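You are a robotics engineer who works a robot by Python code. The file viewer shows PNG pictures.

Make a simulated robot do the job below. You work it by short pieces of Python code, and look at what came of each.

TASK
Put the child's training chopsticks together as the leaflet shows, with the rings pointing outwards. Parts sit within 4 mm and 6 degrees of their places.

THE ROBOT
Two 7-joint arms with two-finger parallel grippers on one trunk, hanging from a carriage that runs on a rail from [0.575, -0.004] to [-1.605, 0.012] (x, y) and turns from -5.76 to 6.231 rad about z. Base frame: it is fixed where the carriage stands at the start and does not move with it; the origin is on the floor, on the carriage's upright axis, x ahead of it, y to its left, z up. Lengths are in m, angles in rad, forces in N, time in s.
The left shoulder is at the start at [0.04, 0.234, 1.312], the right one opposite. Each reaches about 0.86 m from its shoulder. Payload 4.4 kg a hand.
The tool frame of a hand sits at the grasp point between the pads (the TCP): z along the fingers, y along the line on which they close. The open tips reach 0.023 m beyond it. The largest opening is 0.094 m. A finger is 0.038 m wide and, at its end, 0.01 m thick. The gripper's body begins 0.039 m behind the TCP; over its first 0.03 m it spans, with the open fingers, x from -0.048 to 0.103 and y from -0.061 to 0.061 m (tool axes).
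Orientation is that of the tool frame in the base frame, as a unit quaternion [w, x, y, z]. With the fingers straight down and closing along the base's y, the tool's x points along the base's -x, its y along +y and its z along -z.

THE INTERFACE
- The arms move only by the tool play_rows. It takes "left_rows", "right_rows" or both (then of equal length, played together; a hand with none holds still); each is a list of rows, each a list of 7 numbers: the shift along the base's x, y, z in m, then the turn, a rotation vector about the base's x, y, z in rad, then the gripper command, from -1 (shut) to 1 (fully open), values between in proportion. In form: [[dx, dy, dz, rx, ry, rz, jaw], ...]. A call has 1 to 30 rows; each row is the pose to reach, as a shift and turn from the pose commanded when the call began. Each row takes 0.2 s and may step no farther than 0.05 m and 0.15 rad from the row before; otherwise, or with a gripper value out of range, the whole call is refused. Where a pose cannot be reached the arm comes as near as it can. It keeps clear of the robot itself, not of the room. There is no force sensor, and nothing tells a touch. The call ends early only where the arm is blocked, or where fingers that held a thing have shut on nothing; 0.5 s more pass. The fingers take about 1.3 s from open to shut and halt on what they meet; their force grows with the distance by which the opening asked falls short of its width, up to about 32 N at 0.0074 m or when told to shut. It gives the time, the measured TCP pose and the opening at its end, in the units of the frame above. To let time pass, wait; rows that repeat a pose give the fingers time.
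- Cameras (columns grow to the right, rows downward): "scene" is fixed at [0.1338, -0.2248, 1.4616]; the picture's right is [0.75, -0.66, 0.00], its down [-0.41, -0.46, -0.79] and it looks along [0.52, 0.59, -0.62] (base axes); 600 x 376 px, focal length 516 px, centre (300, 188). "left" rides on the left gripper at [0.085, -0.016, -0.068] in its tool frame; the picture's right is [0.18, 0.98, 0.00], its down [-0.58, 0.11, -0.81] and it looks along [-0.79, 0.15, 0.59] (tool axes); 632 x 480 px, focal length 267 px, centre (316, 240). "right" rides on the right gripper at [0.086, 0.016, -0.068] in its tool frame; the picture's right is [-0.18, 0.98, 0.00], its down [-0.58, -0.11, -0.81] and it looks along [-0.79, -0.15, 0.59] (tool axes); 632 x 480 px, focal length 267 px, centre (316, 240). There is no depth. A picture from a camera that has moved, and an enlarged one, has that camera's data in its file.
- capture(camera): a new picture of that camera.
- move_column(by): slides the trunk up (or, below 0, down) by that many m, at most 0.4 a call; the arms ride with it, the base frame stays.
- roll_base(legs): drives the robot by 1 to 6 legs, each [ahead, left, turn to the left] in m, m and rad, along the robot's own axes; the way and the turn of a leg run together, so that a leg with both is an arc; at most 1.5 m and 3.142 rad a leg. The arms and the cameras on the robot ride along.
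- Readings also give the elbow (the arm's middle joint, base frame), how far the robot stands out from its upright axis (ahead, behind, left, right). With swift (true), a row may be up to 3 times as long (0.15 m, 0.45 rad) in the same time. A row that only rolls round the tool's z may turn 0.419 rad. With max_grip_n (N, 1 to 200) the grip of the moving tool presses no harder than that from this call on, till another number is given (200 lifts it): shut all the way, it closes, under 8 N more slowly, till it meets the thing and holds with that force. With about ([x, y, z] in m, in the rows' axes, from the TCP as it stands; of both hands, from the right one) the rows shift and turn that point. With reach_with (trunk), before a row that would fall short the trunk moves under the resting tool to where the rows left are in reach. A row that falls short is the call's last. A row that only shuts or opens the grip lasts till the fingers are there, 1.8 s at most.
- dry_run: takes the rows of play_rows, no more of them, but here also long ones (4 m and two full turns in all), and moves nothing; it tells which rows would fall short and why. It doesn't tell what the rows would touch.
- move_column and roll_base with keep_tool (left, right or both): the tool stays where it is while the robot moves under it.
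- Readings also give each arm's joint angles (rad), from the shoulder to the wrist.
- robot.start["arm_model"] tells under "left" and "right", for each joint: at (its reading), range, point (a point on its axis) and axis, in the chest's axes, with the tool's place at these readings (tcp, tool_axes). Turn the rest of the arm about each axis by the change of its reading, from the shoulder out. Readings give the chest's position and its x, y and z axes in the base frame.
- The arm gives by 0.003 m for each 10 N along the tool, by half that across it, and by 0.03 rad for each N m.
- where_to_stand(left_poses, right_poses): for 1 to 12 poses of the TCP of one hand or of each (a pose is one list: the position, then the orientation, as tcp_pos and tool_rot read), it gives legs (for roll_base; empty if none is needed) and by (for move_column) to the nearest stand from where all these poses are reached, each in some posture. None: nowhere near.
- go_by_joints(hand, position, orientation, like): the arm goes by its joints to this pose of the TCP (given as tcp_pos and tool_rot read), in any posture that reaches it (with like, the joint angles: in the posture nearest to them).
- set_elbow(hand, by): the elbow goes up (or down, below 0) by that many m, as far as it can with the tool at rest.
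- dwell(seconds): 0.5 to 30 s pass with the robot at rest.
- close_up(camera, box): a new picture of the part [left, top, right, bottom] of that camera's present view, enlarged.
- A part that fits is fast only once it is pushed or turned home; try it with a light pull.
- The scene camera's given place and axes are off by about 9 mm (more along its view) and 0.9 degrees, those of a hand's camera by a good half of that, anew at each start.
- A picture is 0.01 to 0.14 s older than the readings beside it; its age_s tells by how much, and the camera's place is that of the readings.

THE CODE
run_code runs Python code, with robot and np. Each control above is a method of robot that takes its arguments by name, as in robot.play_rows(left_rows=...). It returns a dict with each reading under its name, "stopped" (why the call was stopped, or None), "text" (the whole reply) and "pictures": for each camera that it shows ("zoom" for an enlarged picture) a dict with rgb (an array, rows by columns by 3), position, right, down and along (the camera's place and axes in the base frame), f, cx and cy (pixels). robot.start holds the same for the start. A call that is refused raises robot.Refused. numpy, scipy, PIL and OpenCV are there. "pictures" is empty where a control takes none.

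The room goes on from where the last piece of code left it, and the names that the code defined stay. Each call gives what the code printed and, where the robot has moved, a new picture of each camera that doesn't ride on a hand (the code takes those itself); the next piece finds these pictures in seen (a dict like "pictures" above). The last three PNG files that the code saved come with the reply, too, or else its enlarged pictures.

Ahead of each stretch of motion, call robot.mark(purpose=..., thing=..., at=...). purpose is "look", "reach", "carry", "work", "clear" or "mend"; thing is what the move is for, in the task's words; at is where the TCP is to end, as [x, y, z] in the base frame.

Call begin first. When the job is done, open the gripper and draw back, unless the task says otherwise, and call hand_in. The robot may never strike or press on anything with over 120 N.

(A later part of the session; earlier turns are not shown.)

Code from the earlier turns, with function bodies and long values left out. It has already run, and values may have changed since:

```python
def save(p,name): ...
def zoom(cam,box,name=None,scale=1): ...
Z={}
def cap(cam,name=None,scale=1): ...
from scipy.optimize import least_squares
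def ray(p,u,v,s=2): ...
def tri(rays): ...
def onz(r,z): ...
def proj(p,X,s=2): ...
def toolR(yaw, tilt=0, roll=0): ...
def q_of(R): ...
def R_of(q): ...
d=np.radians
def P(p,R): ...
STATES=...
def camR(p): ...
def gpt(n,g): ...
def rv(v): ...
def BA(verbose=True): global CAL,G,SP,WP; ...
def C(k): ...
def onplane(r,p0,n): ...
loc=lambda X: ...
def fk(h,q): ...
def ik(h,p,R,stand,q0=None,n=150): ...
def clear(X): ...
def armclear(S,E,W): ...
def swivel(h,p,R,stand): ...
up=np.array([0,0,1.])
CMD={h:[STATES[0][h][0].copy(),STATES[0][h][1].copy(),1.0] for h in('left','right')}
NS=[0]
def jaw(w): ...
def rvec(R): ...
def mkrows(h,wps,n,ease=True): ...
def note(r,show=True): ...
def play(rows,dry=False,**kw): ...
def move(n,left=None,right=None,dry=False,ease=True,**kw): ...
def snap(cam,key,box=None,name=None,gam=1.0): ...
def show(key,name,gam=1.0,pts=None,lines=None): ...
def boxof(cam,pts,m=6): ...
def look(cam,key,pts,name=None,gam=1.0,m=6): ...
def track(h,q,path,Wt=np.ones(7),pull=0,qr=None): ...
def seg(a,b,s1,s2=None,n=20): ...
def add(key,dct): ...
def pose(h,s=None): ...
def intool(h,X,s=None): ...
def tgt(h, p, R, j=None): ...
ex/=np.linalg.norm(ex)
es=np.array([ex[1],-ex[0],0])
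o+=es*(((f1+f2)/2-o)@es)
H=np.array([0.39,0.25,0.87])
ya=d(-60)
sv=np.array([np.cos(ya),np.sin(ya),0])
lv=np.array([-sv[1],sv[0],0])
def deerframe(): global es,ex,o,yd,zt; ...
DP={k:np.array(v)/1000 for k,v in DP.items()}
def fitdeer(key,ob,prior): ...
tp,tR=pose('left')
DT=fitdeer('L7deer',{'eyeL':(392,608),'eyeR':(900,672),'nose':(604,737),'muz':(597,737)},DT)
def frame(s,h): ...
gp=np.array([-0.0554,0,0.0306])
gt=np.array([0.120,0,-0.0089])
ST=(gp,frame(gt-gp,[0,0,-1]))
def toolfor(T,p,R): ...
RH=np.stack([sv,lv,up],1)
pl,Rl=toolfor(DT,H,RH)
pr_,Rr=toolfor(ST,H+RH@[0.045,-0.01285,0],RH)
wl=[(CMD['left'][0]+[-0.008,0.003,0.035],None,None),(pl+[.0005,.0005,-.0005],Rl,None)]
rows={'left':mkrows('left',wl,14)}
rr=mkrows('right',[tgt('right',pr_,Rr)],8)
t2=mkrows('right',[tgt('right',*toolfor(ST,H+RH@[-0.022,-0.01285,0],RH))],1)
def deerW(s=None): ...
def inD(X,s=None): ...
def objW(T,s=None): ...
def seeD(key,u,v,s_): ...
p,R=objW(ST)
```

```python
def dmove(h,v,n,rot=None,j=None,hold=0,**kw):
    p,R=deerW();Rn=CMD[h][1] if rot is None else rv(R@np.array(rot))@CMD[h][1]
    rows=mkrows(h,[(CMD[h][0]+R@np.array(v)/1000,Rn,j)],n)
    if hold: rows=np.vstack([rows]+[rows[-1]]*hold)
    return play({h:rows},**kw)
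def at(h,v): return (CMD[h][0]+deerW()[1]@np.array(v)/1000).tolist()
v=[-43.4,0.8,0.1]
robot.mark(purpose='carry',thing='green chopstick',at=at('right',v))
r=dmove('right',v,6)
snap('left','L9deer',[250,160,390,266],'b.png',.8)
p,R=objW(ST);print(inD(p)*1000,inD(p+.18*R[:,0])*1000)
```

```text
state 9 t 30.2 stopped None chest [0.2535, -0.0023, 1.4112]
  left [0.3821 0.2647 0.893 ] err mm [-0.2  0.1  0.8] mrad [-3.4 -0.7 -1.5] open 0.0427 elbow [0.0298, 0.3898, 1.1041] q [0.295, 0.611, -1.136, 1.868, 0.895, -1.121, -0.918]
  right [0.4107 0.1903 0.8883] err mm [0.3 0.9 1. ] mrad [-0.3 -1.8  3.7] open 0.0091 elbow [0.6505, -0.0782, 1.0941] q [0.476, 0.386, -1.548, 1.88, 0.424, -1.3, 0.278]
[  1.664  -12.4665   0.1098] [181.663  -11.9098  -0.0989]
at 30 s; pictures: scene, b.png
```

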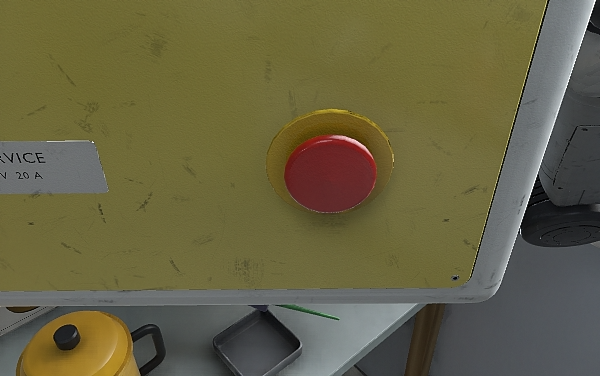

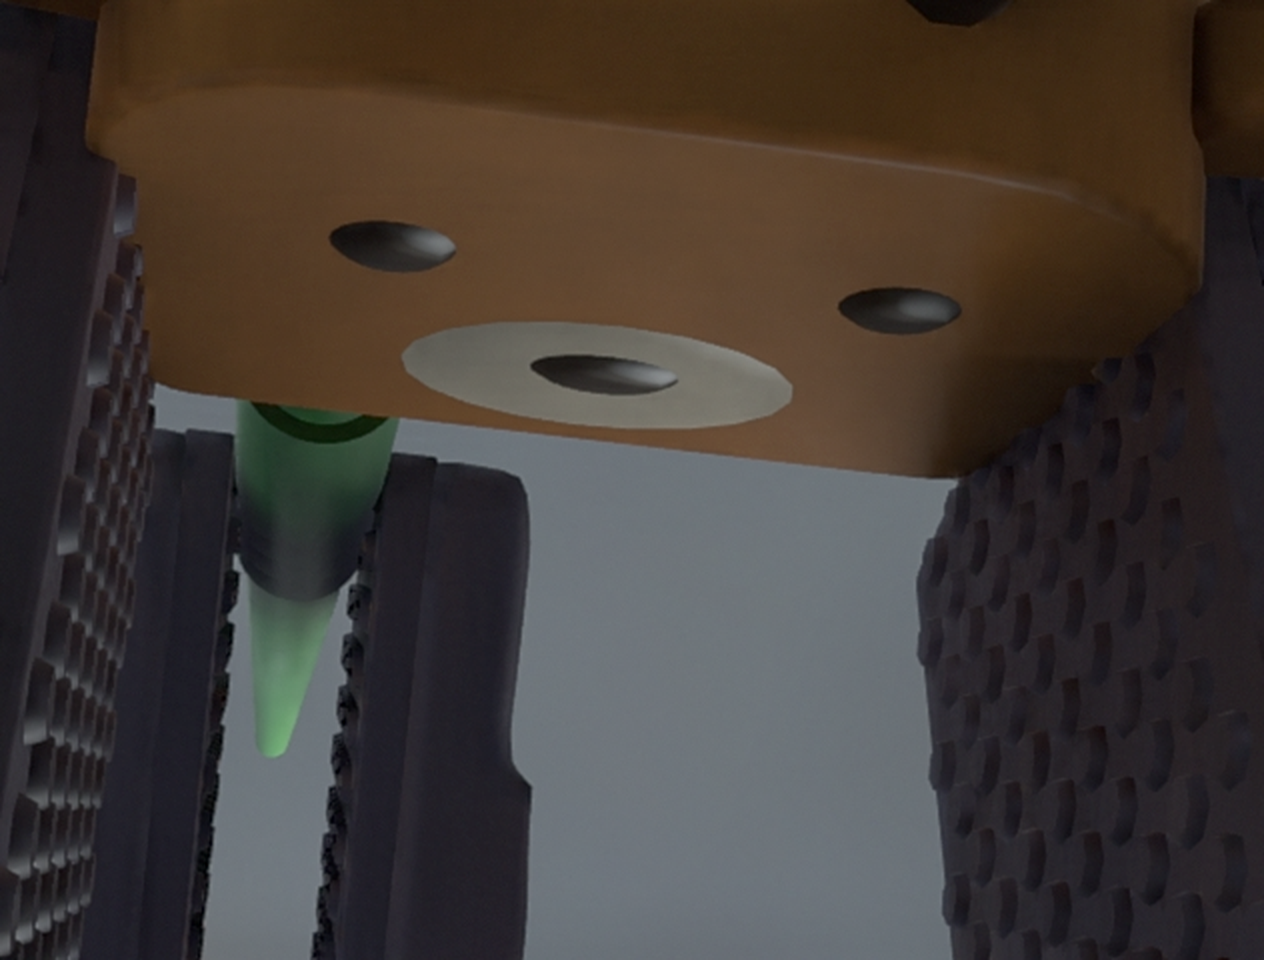

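```python
a=seeD('L9deer',322,358,0.0173)*1000;b=seeD('L9deer',272,743,0.1817)*1000;print(a,b)
def rep(T,L=.18):
    p,R=objW(T);print('obj in deer',inD(p)*1000,inD(p+L*R[:,0])*1000,' defl L',(STATES[NS[0]]['left'][0]-CMD['left'][0])@RH*1000,'R',(STATES[NS[0]]['right'][0]-CMD['right'][0])@RH*1000)
rep(ST)
if abs(a[1]+12.85)<0.7 and abs(a[2])<0.7:
    v=[-19.3,-12.85-a[1],-a[2]]
    robot.mark(purpose='work',thing='green chopstick',at=at('right',v))
    r=dmove('right',v,8);rep(ST)
    snap('left','L10deer',[250,160,390,266],'b.png',.8)
```

```text
[ 17.3    -12.8178  -0.074 ] [181.7    -11.9989  -0.4446]
obj in deer [  1.664  -12.4665   0.1098] [181.663  -11.9098  -0.0989]  defl L [-0.216  -0.1264  0.8035] R [-0.6146  0.6856  1.0369]
state 10 t 32.2 stopped None chest [0.2535, -0.0024, 1.4112]
  left [0.3808 0.2679 0.8926] err mm [-1.5  3.3  0.4] mrad [ 7.1  4.9 -2.2] open 0.0427 elbow [0.0305, 0.3918, 1.1063] q [0.297, 0.614, -1.136, 1.866, 0.89, -1.126, -0.918]
  right [0.4023 0.2045 0.8878] err mm [ 1.5 -1.6  0.5] mrad [-4.6 -1.8  6.7] open 0.0091 elbow [0.6392, -0.062, 1.0861] q [0.483, 0.342, -1.543, 1.841, 0.435, -1.312, 0.274]
obj in deer [-11.0615 -13.3589  -0.1125] [168.9152 -12.1524   2.5181]  defl L [-3.6373  0.3478  0.4035] R [2.188  0.5135 0.5274]
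at 32 s; pictures: scene, b.png
```

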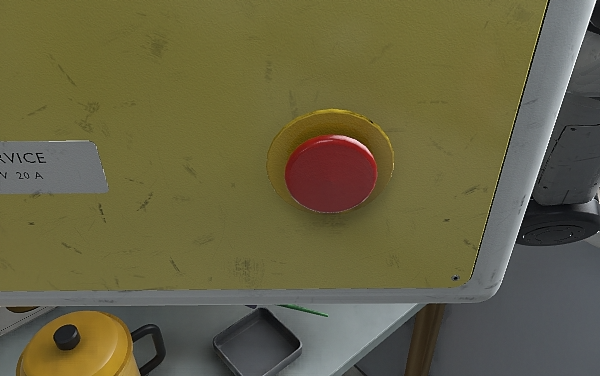

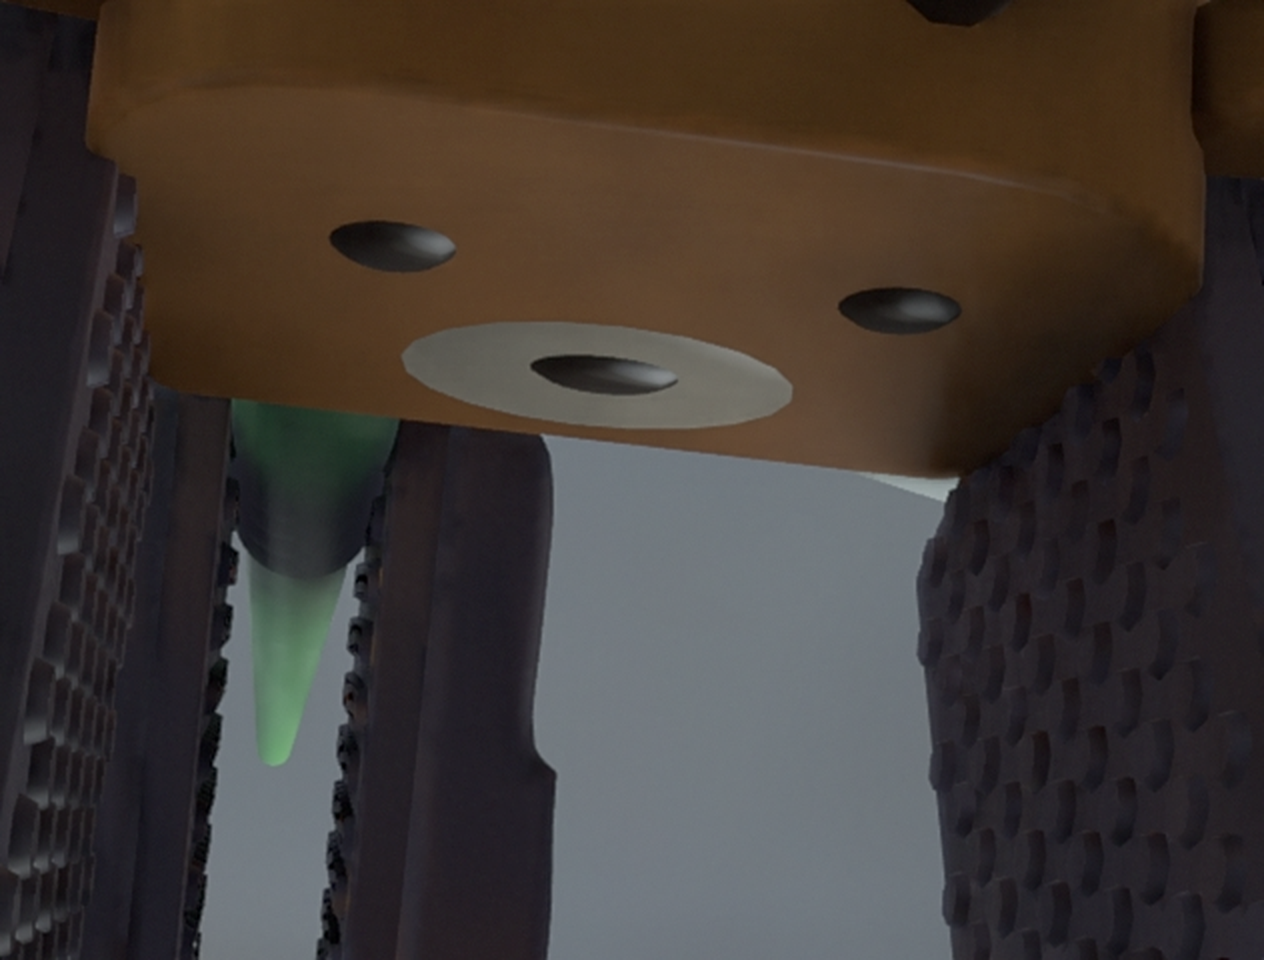

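```python
v=[-5.5,0.0,-0.55]
robot.mark(purpose='work',thing='green chopstick',at=at('right',v))
r=dmove('right',v,4,rot=[0,0.012,0]);rep(ST)
snap('left','L11deer',[250,160,390,266],'b.png',.8);snap('right','R11',None,'a.png',.8)
```

```text
state 11 t 33.1 stopped None chest [0.2536, -0.0023, 1.4112]
  left [0.3813 0.269  0.8921] err mm [-1.   4.4 -0.1] mrad [10.2  5.4 -3.7] open 0.0427 elbow [0.0305, 0.3918, 1.1063] q [0.298, 0.614, -1.136, 1.866, 0.888, -1.127, -0.918]
  right [0.4013 0.2096 0.8871] err mm [ 3.3 -1.3  0.3] mrad [-11.   -7.3  -0.8] open 0.0091 elbow [0.636, -0.0636, 1.0893] q [0.482, 0.33, -1.541, 1.829, 0.431, -1.309, 0.276]
obj in deer [-15.2617 -12.211   -0.1035] [164.7213 -12.0688   2.3695]  defl L [-4.3399  1.3308 -0.0965] R [2.7759 2.1859 0.3299]
at 33 s; pictures: scene, b.png, a.png
```

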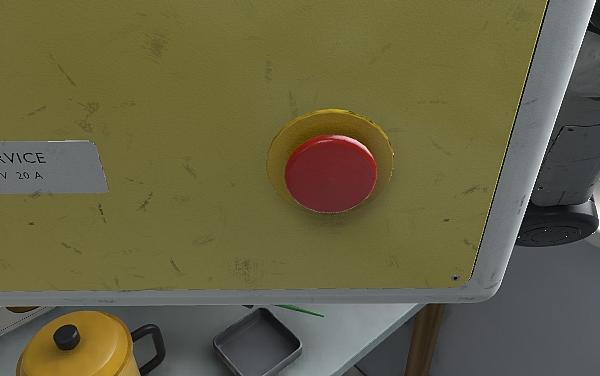

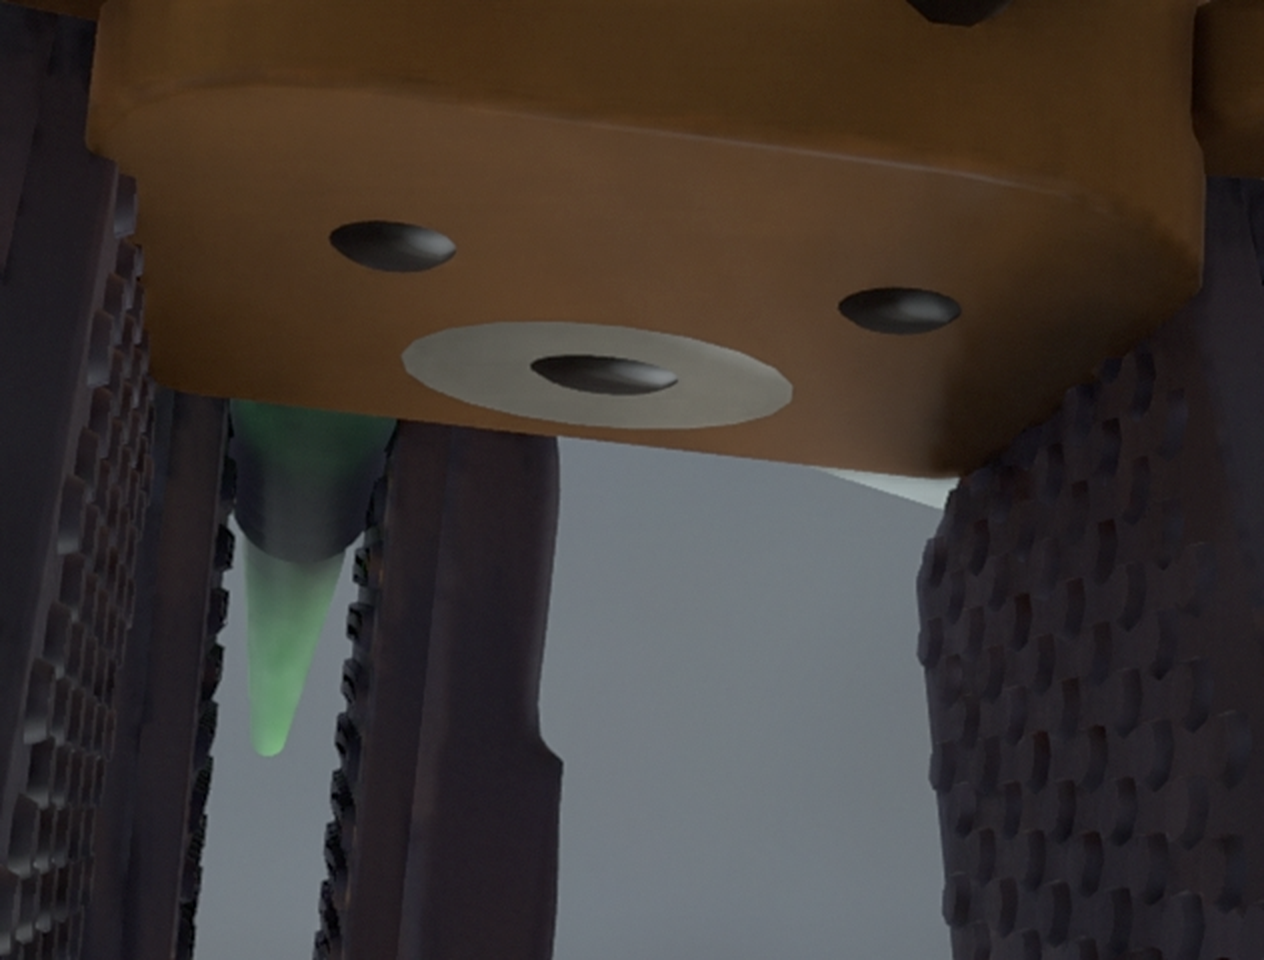

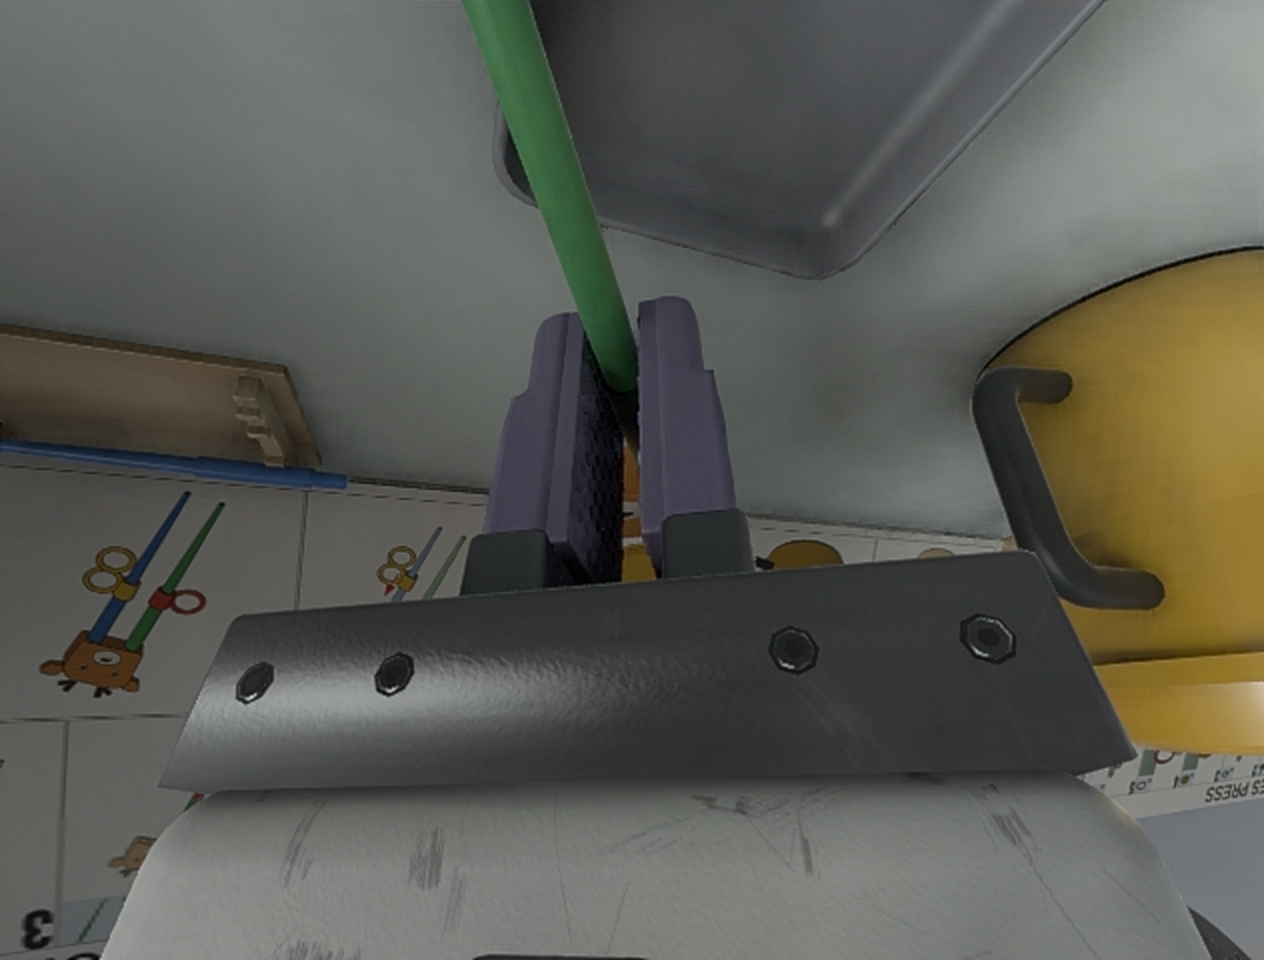

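```python
v=[-2.2,0.0,0]
robot.mark(purpose='work',thing='green chopstick',at=at('right',v))
r=dmove('right',v,2);rep(ST)
snap('left','L12deer',[250,160,390,266],'b.png',.8)
```

```text
state 12 t 33.8 stopped None chest [0.2536, -0.0024, 1.4112]
  left [0.3812 0.2694 0.8925] err mm [-1.1  4.8  0.3] mrad [11.2  7.1 -3.9] open 0.0427 elbow [0.0286, 0.3933, 1.1101] q [0.298, 0.616, -1.136, 1.866, 0.888, -1.129, -0.918]
  right [0.3996 0.2091 0.8877] err mm [ 2.7 -3.7  0.9] mrad [-12.7  -6.4  -0.6] open 0.0091 elbow [0.6332, -0.058, 1.0917] q [0.483, 0.326, -1.539, 1.826, 0.433, -1.312, 0.276]
obj in deer [-15.2178 -14.0665   0.0248] [164.7578 -13.8497   2.9805]  defl L [-4.7363  1.4442  0.3035] R [4.5587 0.4556 0.9045]
at 34 s; pictures: scene, b.png
```

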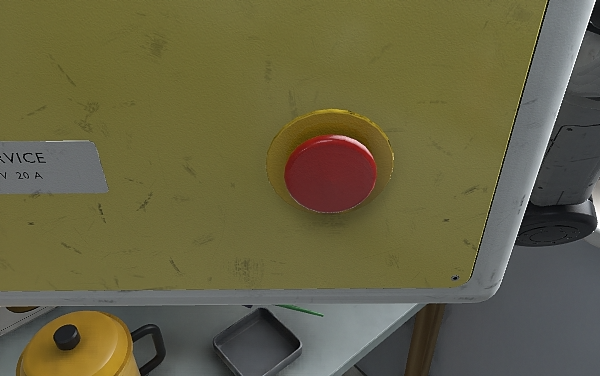

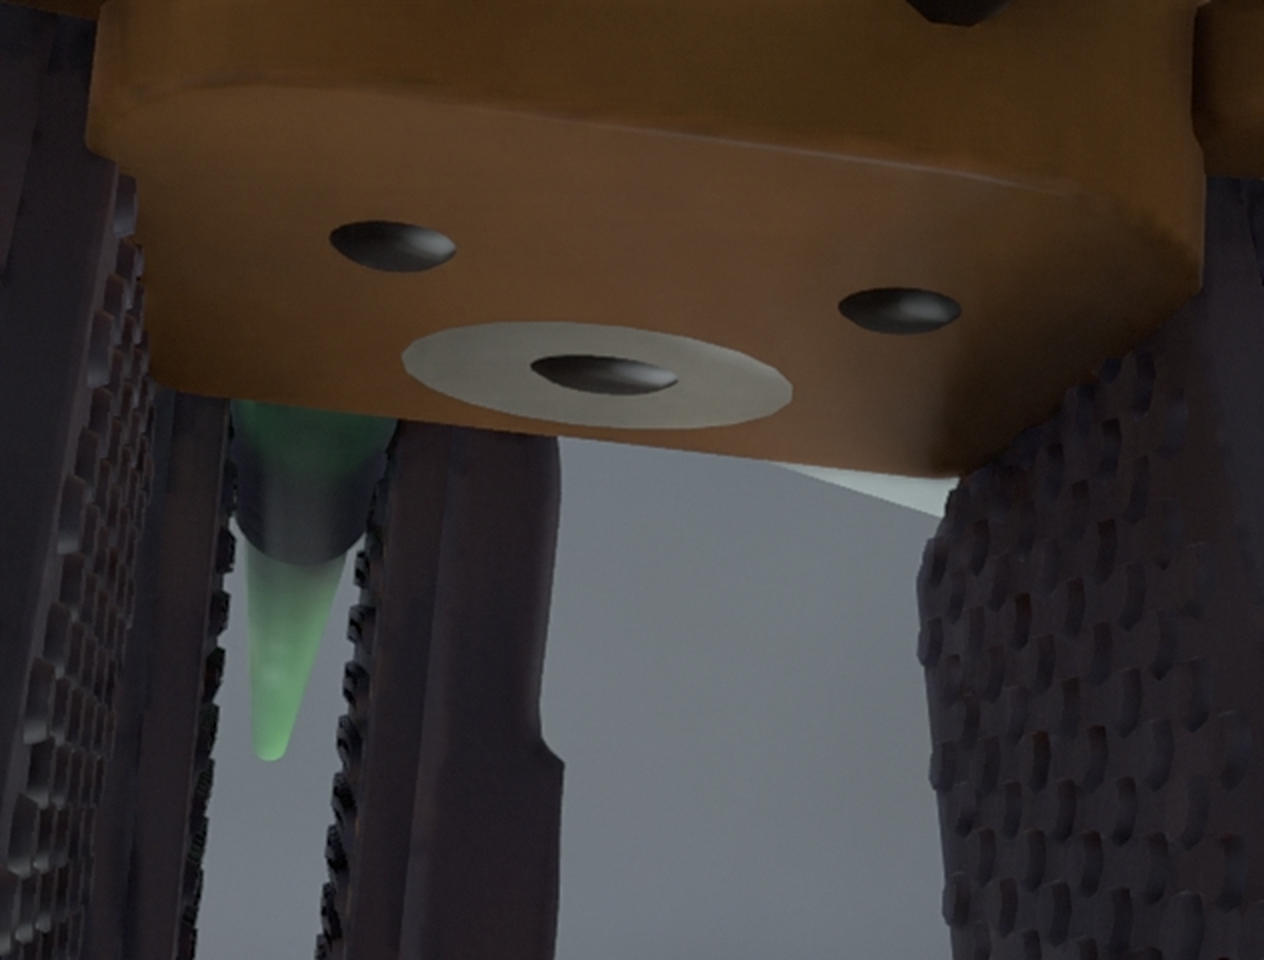

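```python
v=[11.8,0.0,0.55]
robot.mark(purpose='work',thing='green chopstick',at=at('right',v))
r=dmove('right',v,4,rot=[0,-0.012,0]);rep(ST)
snap('left','L13deer',[250,160,390,266],'b.png',.8)
```

```text
state 13 t 35.1 stopped None chest [0.2536, -0.0024, 1.4112]
  left [0.384  0.2641 0.8937] err mm [ 1.7 -0.5  1.5] mrad [-3.9 -4.4  2. ] open 0.0427 elbow [0.03, 0.391, 1.1045] q [0.295, 0.609, -1.136, 1.868, 0.894, -1.121, -0.916]
  right [0.4034 0.2041 0.8883] err mm [0.6 1.5 1.1] mrad [ 0.5  0.3 -0.6] open 0.0091 elbow [0.6395, -0.0658, 1.0906] q [0.48, 0.346, -1.539, 1.845, 0.429, -1.309, 0.278]
obj in deer [-15.5349 -13.0951  -0.3935] [164.4607 -13.9517  -1.3079]  defl L [1.2536 1.2191 1.5035] R [-1.0173  1.2922  1.1106]
at 35 s; pictures: scene, b.png
```

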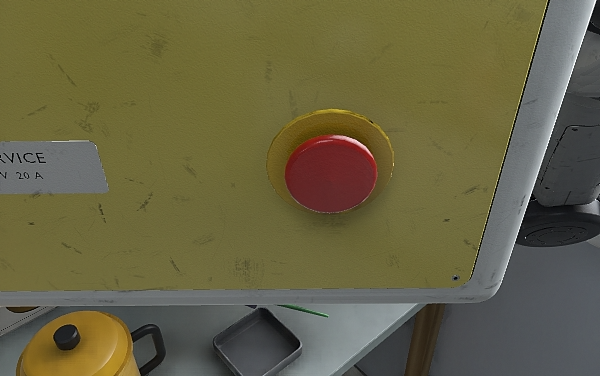

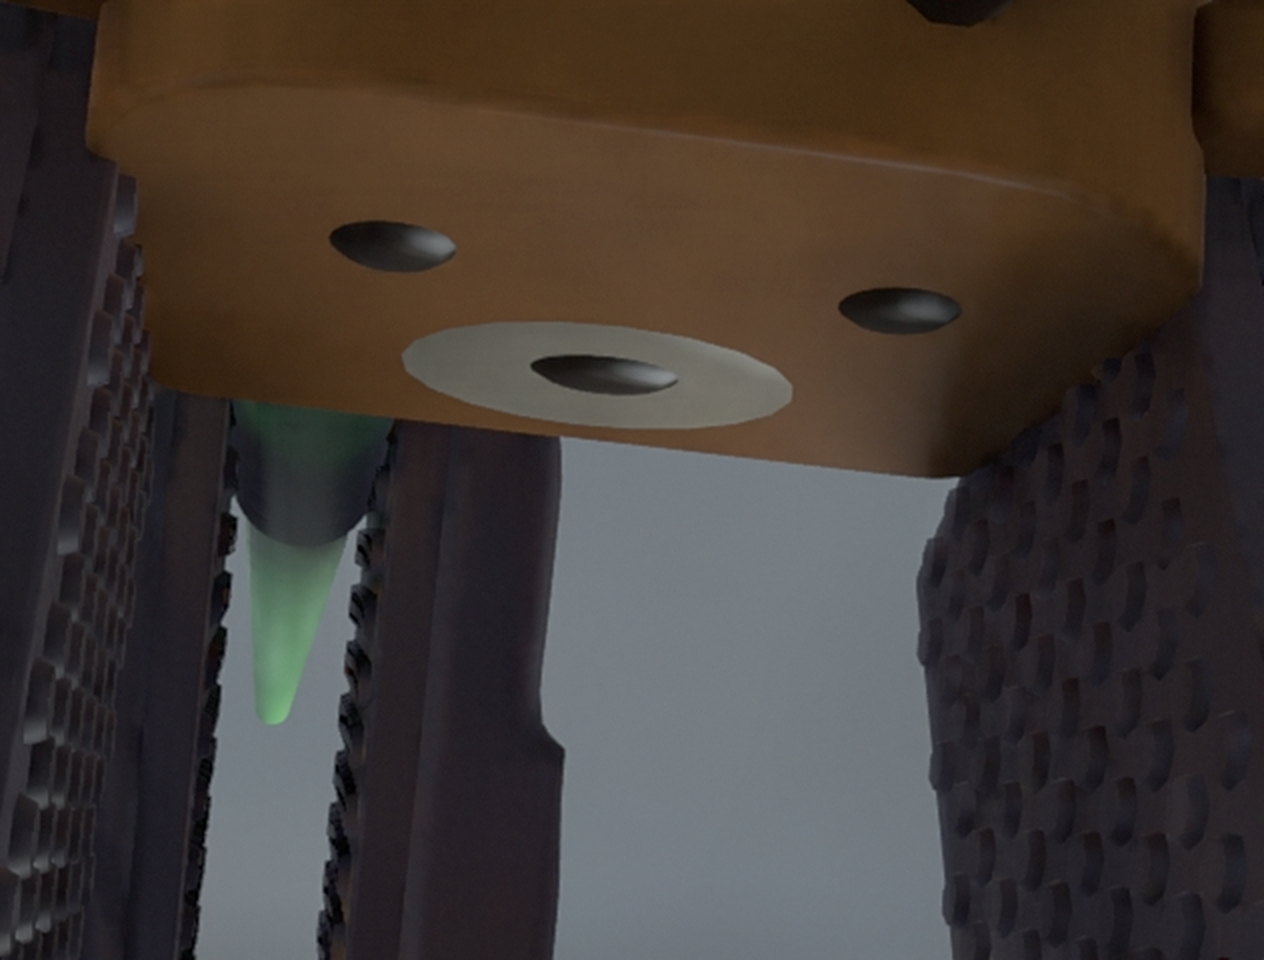

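```python
GSEAT=[a.copy() for a in CMD['right'][:2]]
ba=WP['btip']-WP['bpeg'];ba/=np.linalg.norm(ba)
Rb=toolR(np.arctan2(ba[1],ba[0]),d(-14),d(-8));print(Rb[:,2])
if Rb[1,2]<0: Rb=toolR(np.arctan2(ba[1],ba[0]),d(-14),d(8))
pb=WP['bstep']-0.006*ba-0.016*Rb[:,2];print(pb,Rb[:,2])
off=np.array([0.0008,0.0008,0.0005])
p0,R0c,_=CMD['right']
w=[(p0+0.035*up+0.014*sv,None,jaw(0.028)),(np.array([0.515,0.25,0.92]),toolR(d(-35),d(-13)),None),(np.array([0.548,0.375,0.885]),Rb,None),(pb-0.018*Rb[:,2]-off,Rb,None)]
CMD['right'][2]=jaw(0.028)
rows=np.vstack([[0,0,0,0,0,0,jaw(0.028)],mkrows('right',w,16)])
r=play({'right':np.vstack([rows,mkrows('right',[(pb-off,Rb,None)],1)])},dry=True)
if 'every row' in r['text']:
    robot.mark(purpose='reach',thing='blue chopstick',at=pb.tolist())
    r=play({'right':rows})
    snap('right','R14',None,'a.png',.7)
    look('right','R14st',[WP['bpeg'],WP['bstep']],'b.png',.7,m=20)
    snap('left','L14deer',[250,160,390,266],'c.png',.8)
```

```text
[-0.2432 -0.1326 -0.9609]
[0.5443 0.3985 0.8352] [-0.2406  0.1374 -0.9609]
dry: every row is in reach
state 14 t 39.6 stopped None chest [0.2537, -0.0024, 1.4113]
  left [0.3829 0.2656 0.8934] err mm [0.6 1.  1.2] mrad [-2.9 -2.8  1.8] open 0.0427 elbow [0.0325, 0.3894, 1.1058] q [0.295, 0.611, -1.136, 1.868, 0.895, -1.121, -0.918]
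  right [0.5489 0.3967 0.8519] err mm [ 1.   1.5 -0.1] mrad [-0.1  5.8 -2.8] open 0.028 elbow [0.6339, 0.0881, 1.1645] q [0.846, 0.058, -1.552, 0.902, 1.234, -0.944, -1.454]
at 40 s; pictures: scene, a.png, b.png, c.png
```

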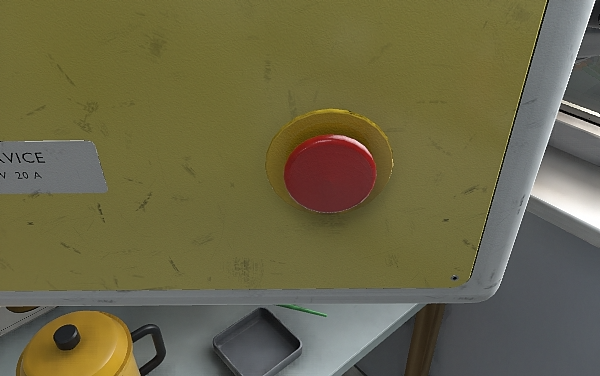

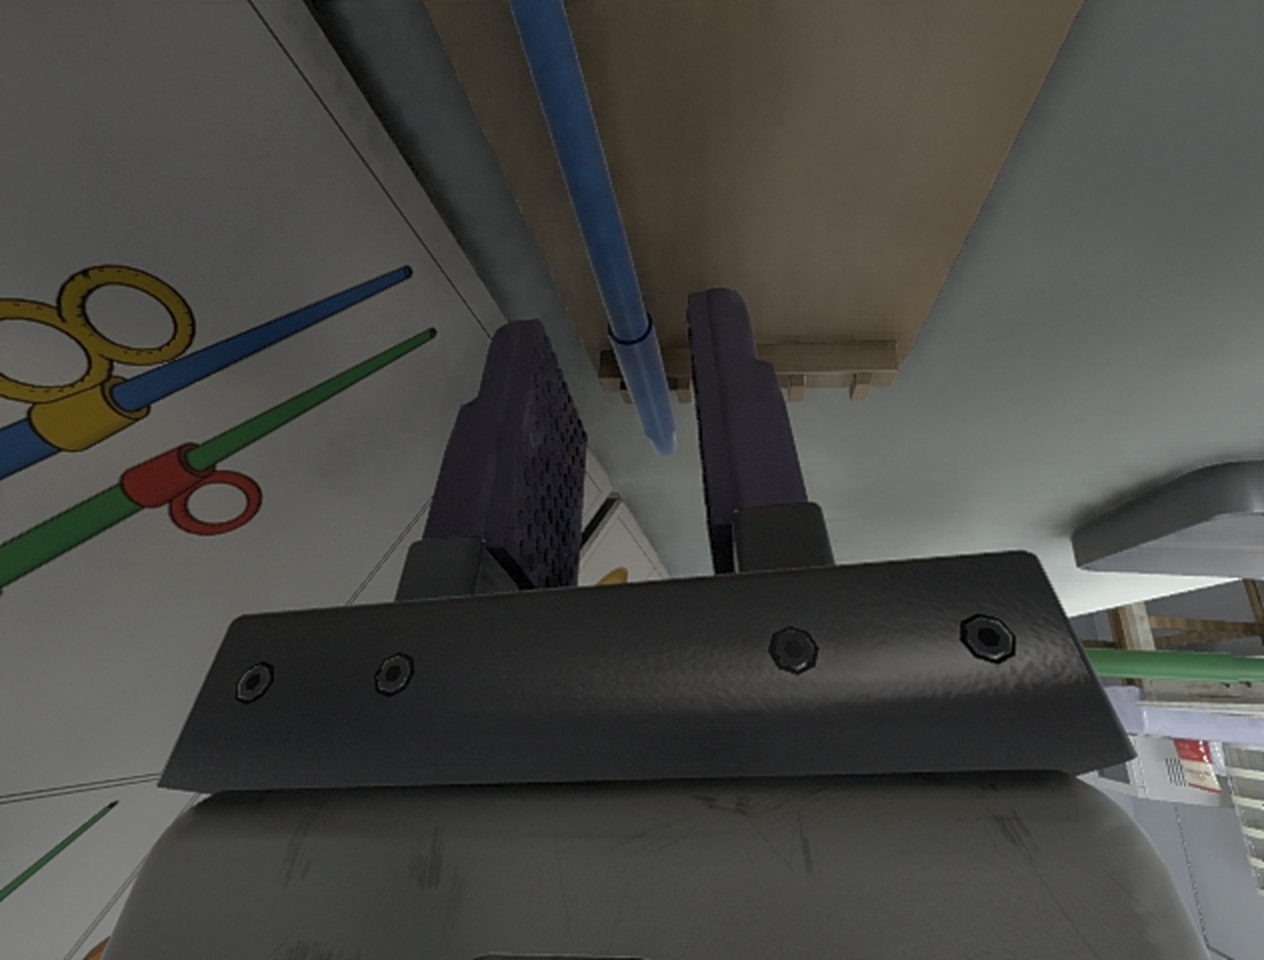

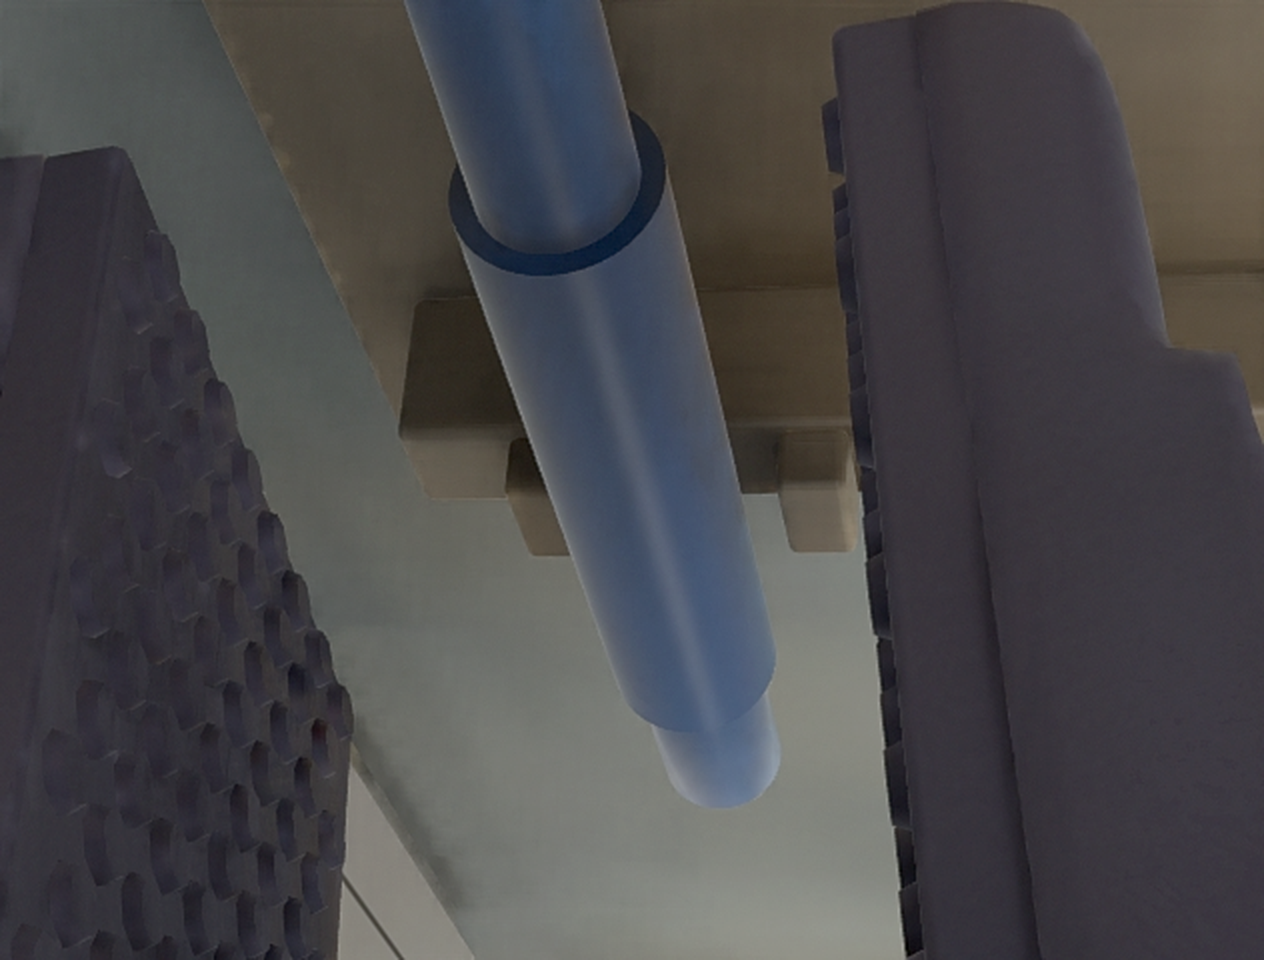

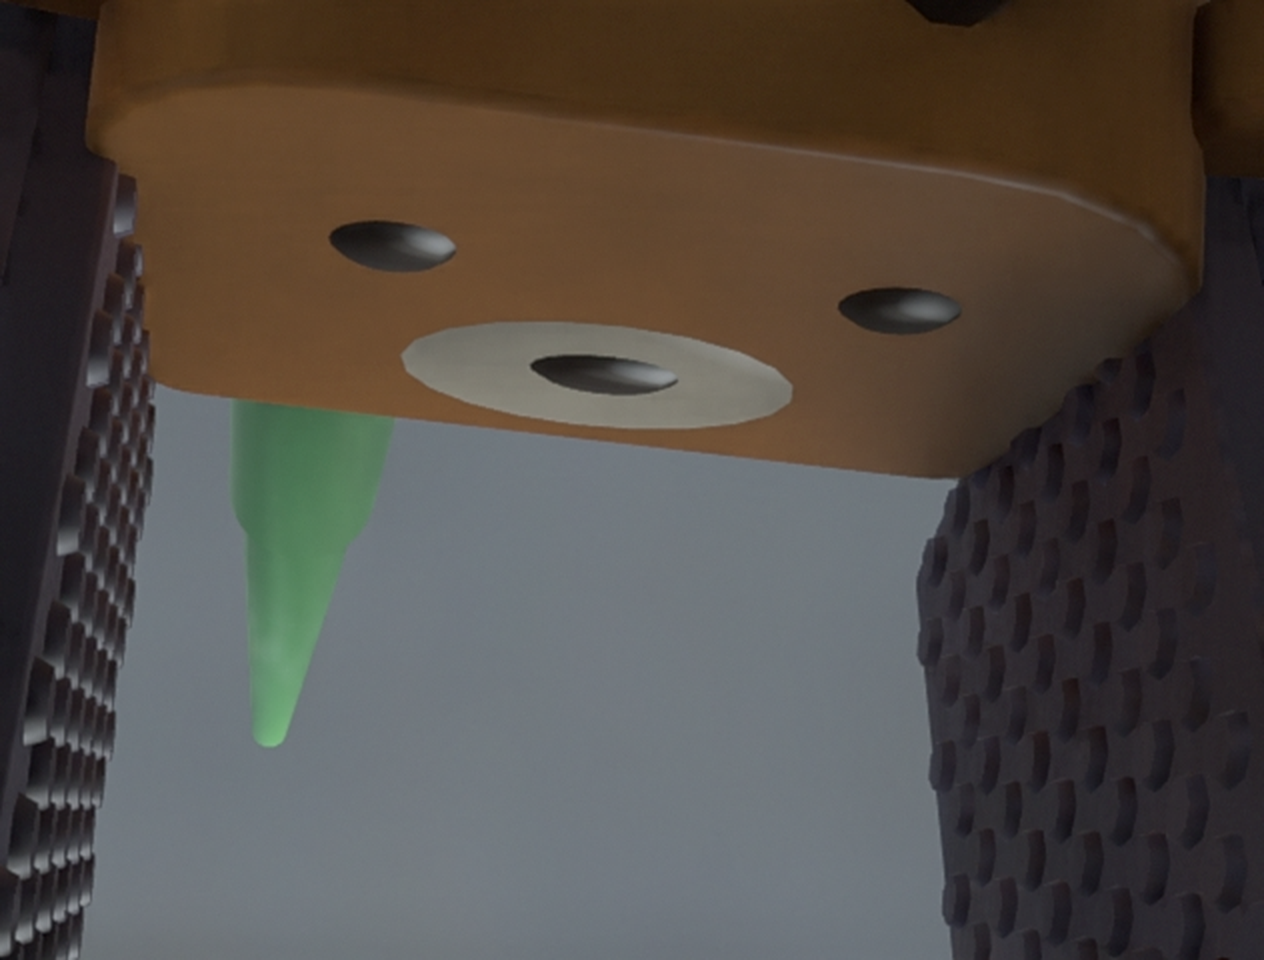

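```python
print('green tip',seeD('L14deer',269,731,0.1642)*1000)
tp,tR=pose('right')
c1=intool('right',onz(ray(C('R14st'),557,185),WP['bstep'][2]));c2=intool('right',onz(ray(C('R14st'),697,672),WP['bsh'][2]))
print(c1,c2,intool('right',WP['bstep']),intool('right',WP['bsh']))
dv=tR@(c1-np.array([0.006,0,0.0168]))
t=(CMD['right'][0]+dv,CMD['right'][1],jaw(0.021))
rows=mkrows('right',[t],4);rows=np.vstack([rows,rows[-1],np.r_[rows[-1][:6],-1]])
robot.mark(purpose='reach',thing='blue chopstick',at=t[0].tolist())
r=play({'right':rows})
snap('right','R15',None,'a.png',.7);snap('right','R15z',[200,170,340,276],'c.png',.6)
print(intool('right',WP['bpeg']),intool('right',WP['bstep']),intool('right',WP['btip']))
```

```text
green tip [164.2    -12.653    0.6722]
[0.0063 0.0012 0.0318] [-0.0416  0.0009  0.0433] [0.0056 0.0006 0.032 ] [-0.0411  0.0004  0.0433]
state 15 t 41.2 stopped None chest [0.2535, -0.0023, 1.4113]
  left [0.3826 0.2658 0.8933] err mm [0.3 1.2 1.1] mrad [-2.9 -2.8  1.8] open 0.0427 elbow [0.0323, 0.3906, 1.1066] q [0.295, 0.611, -1.136, 1.868, 0.895, -1.121, -0.918]
  right [0.544  0.396  0.8383] err mm [-0.5 -0.1  0.9] mrad [ 5.9 -0.2 -4. ] open 0.0088 elbow [0.6251, 0.0925, 1.1587] q [0.826, 0.033, -1.55, 0.848, 1.227, -0.915, -1.48]
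[-0.055  -0.0019  0.0324] [ 0.007  -0.0019  0.0179] [ 0.12  -0.002 -0.007]
at 41 s; pictures: scene, a.png, c.png
```

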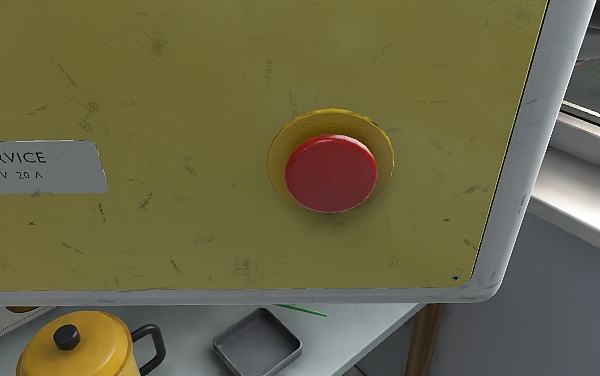

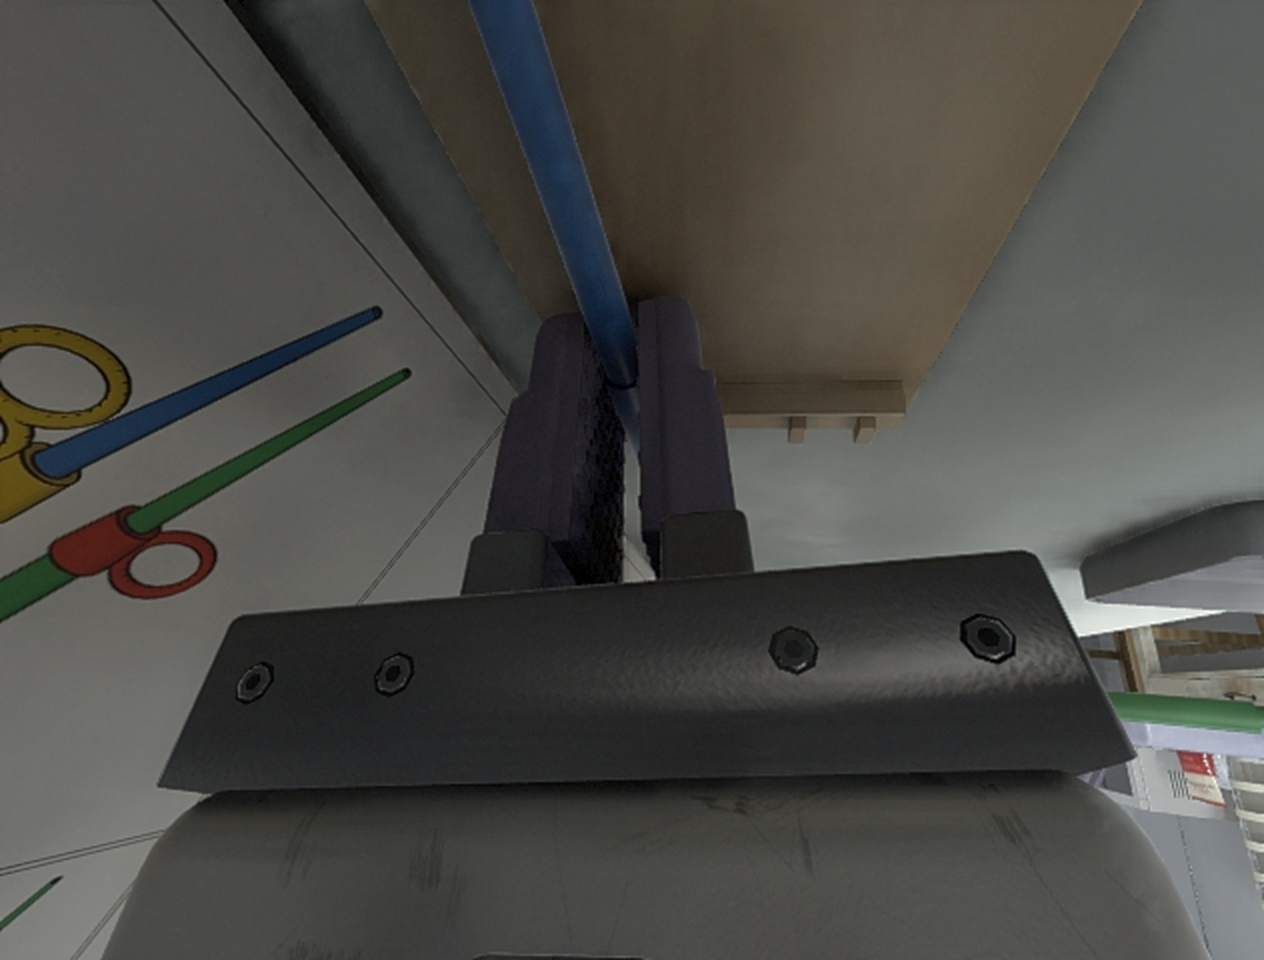

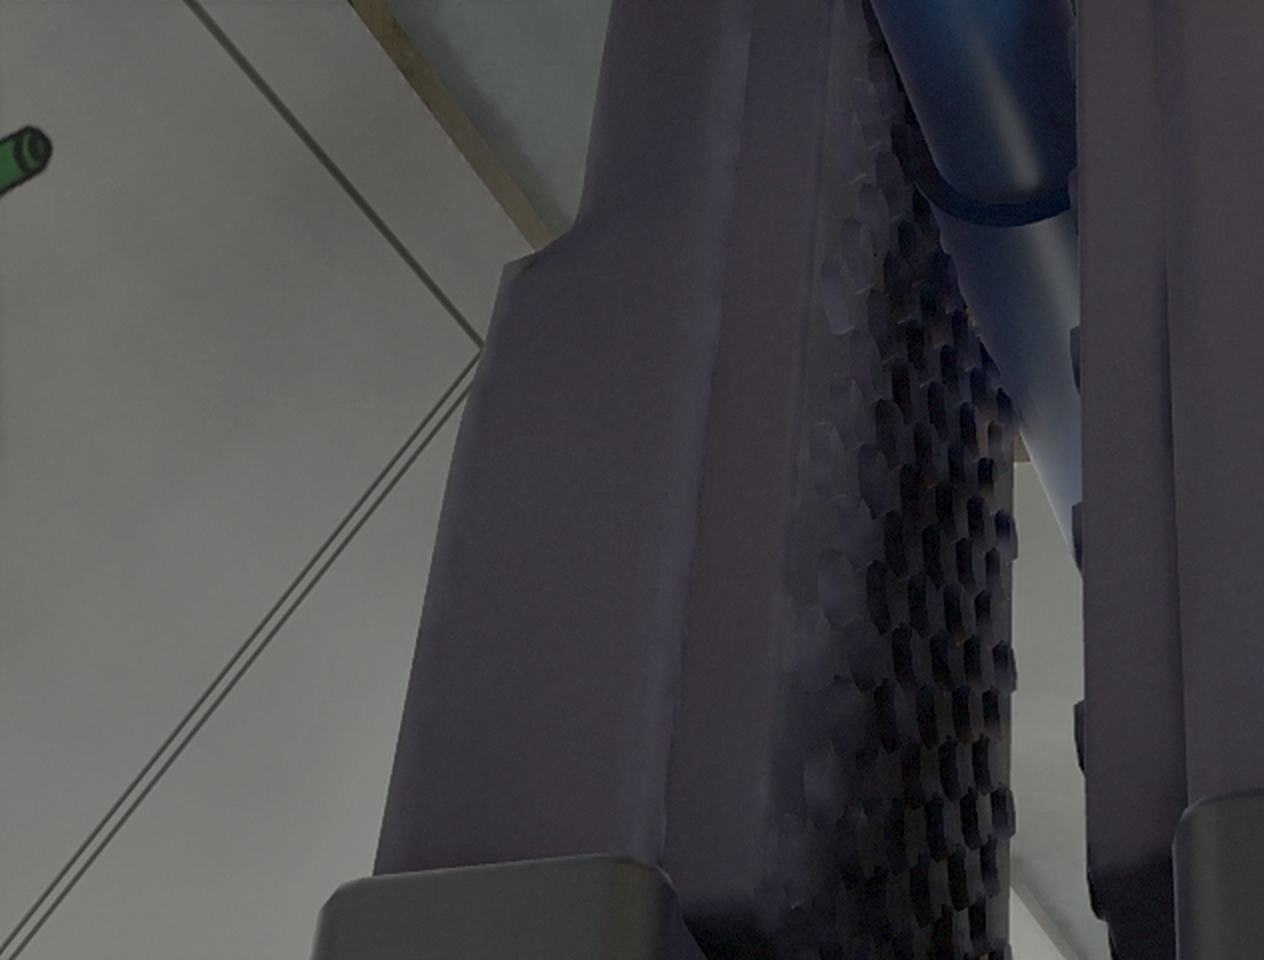

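```python
bp=np.array([-0.0549,0,0.0319]);bt=np.array([0.1203,0,-0.0075]);SB=(bp,frame(bt-bp,[0,0,-1]))
Dp,DR=deerW()
pr_,Rr=toolfor(SB,Dp+DR@[0.042,0.01285,0],DR)
off=np.array([0.0005,0.0008,0.001]);p0=CMD['right'][0]
w=[(p0+[0.002,-0.007,0.035],None,None),(np.array([0.535,0.27,0.905]),toolR(d(-35),d(-13)),None),(pr_-off+DR@[0.002,0.03,0.008],Rr,None),(pr_-off,Rr,None)]
robot.mark(purpose='carry',thing='blue chopstick',at=pr_.tolist())
r=move(18,right=w);rep(SB)
snap('left','L16deer',[250,160,390,266],'b.png',.8);snap('right','R16',None,'a.png',.8)
```

```text
state 16 t 45.2 stopped None chest [0.2532, -0.0027, 1.4132]
  left [0.383  0.2659 0.8934] err mm [0.7 1.3 1.2] mrad [-2.9 -2.8  1.8] open 0.0427 elbow [0.0338, 0.389, 1.1071] q [0.295, 0.611, -1.136, 1.864, 0.895, -1.119, -0.918]
  right [0.4541 0.1695 0.8906] err mm [1.2 0.9 1.4] mrad [ 1.9 -3.   2.4] open 0.0088 elbow [0.6809, -0.1014, 1.1142] q [0.51, 0.503, -1.555, 1.932, 0.463, -1.243, 0.248]
obj in deer [42.1997 13.0361  0.3563] [222.1991  13.4682   0.3201]  defl L [-0.8052  1.253   1.2035] R [-0.1278  1.4934  1.445 ]
at 45 s; pictures: scene, b.png, a.png
```

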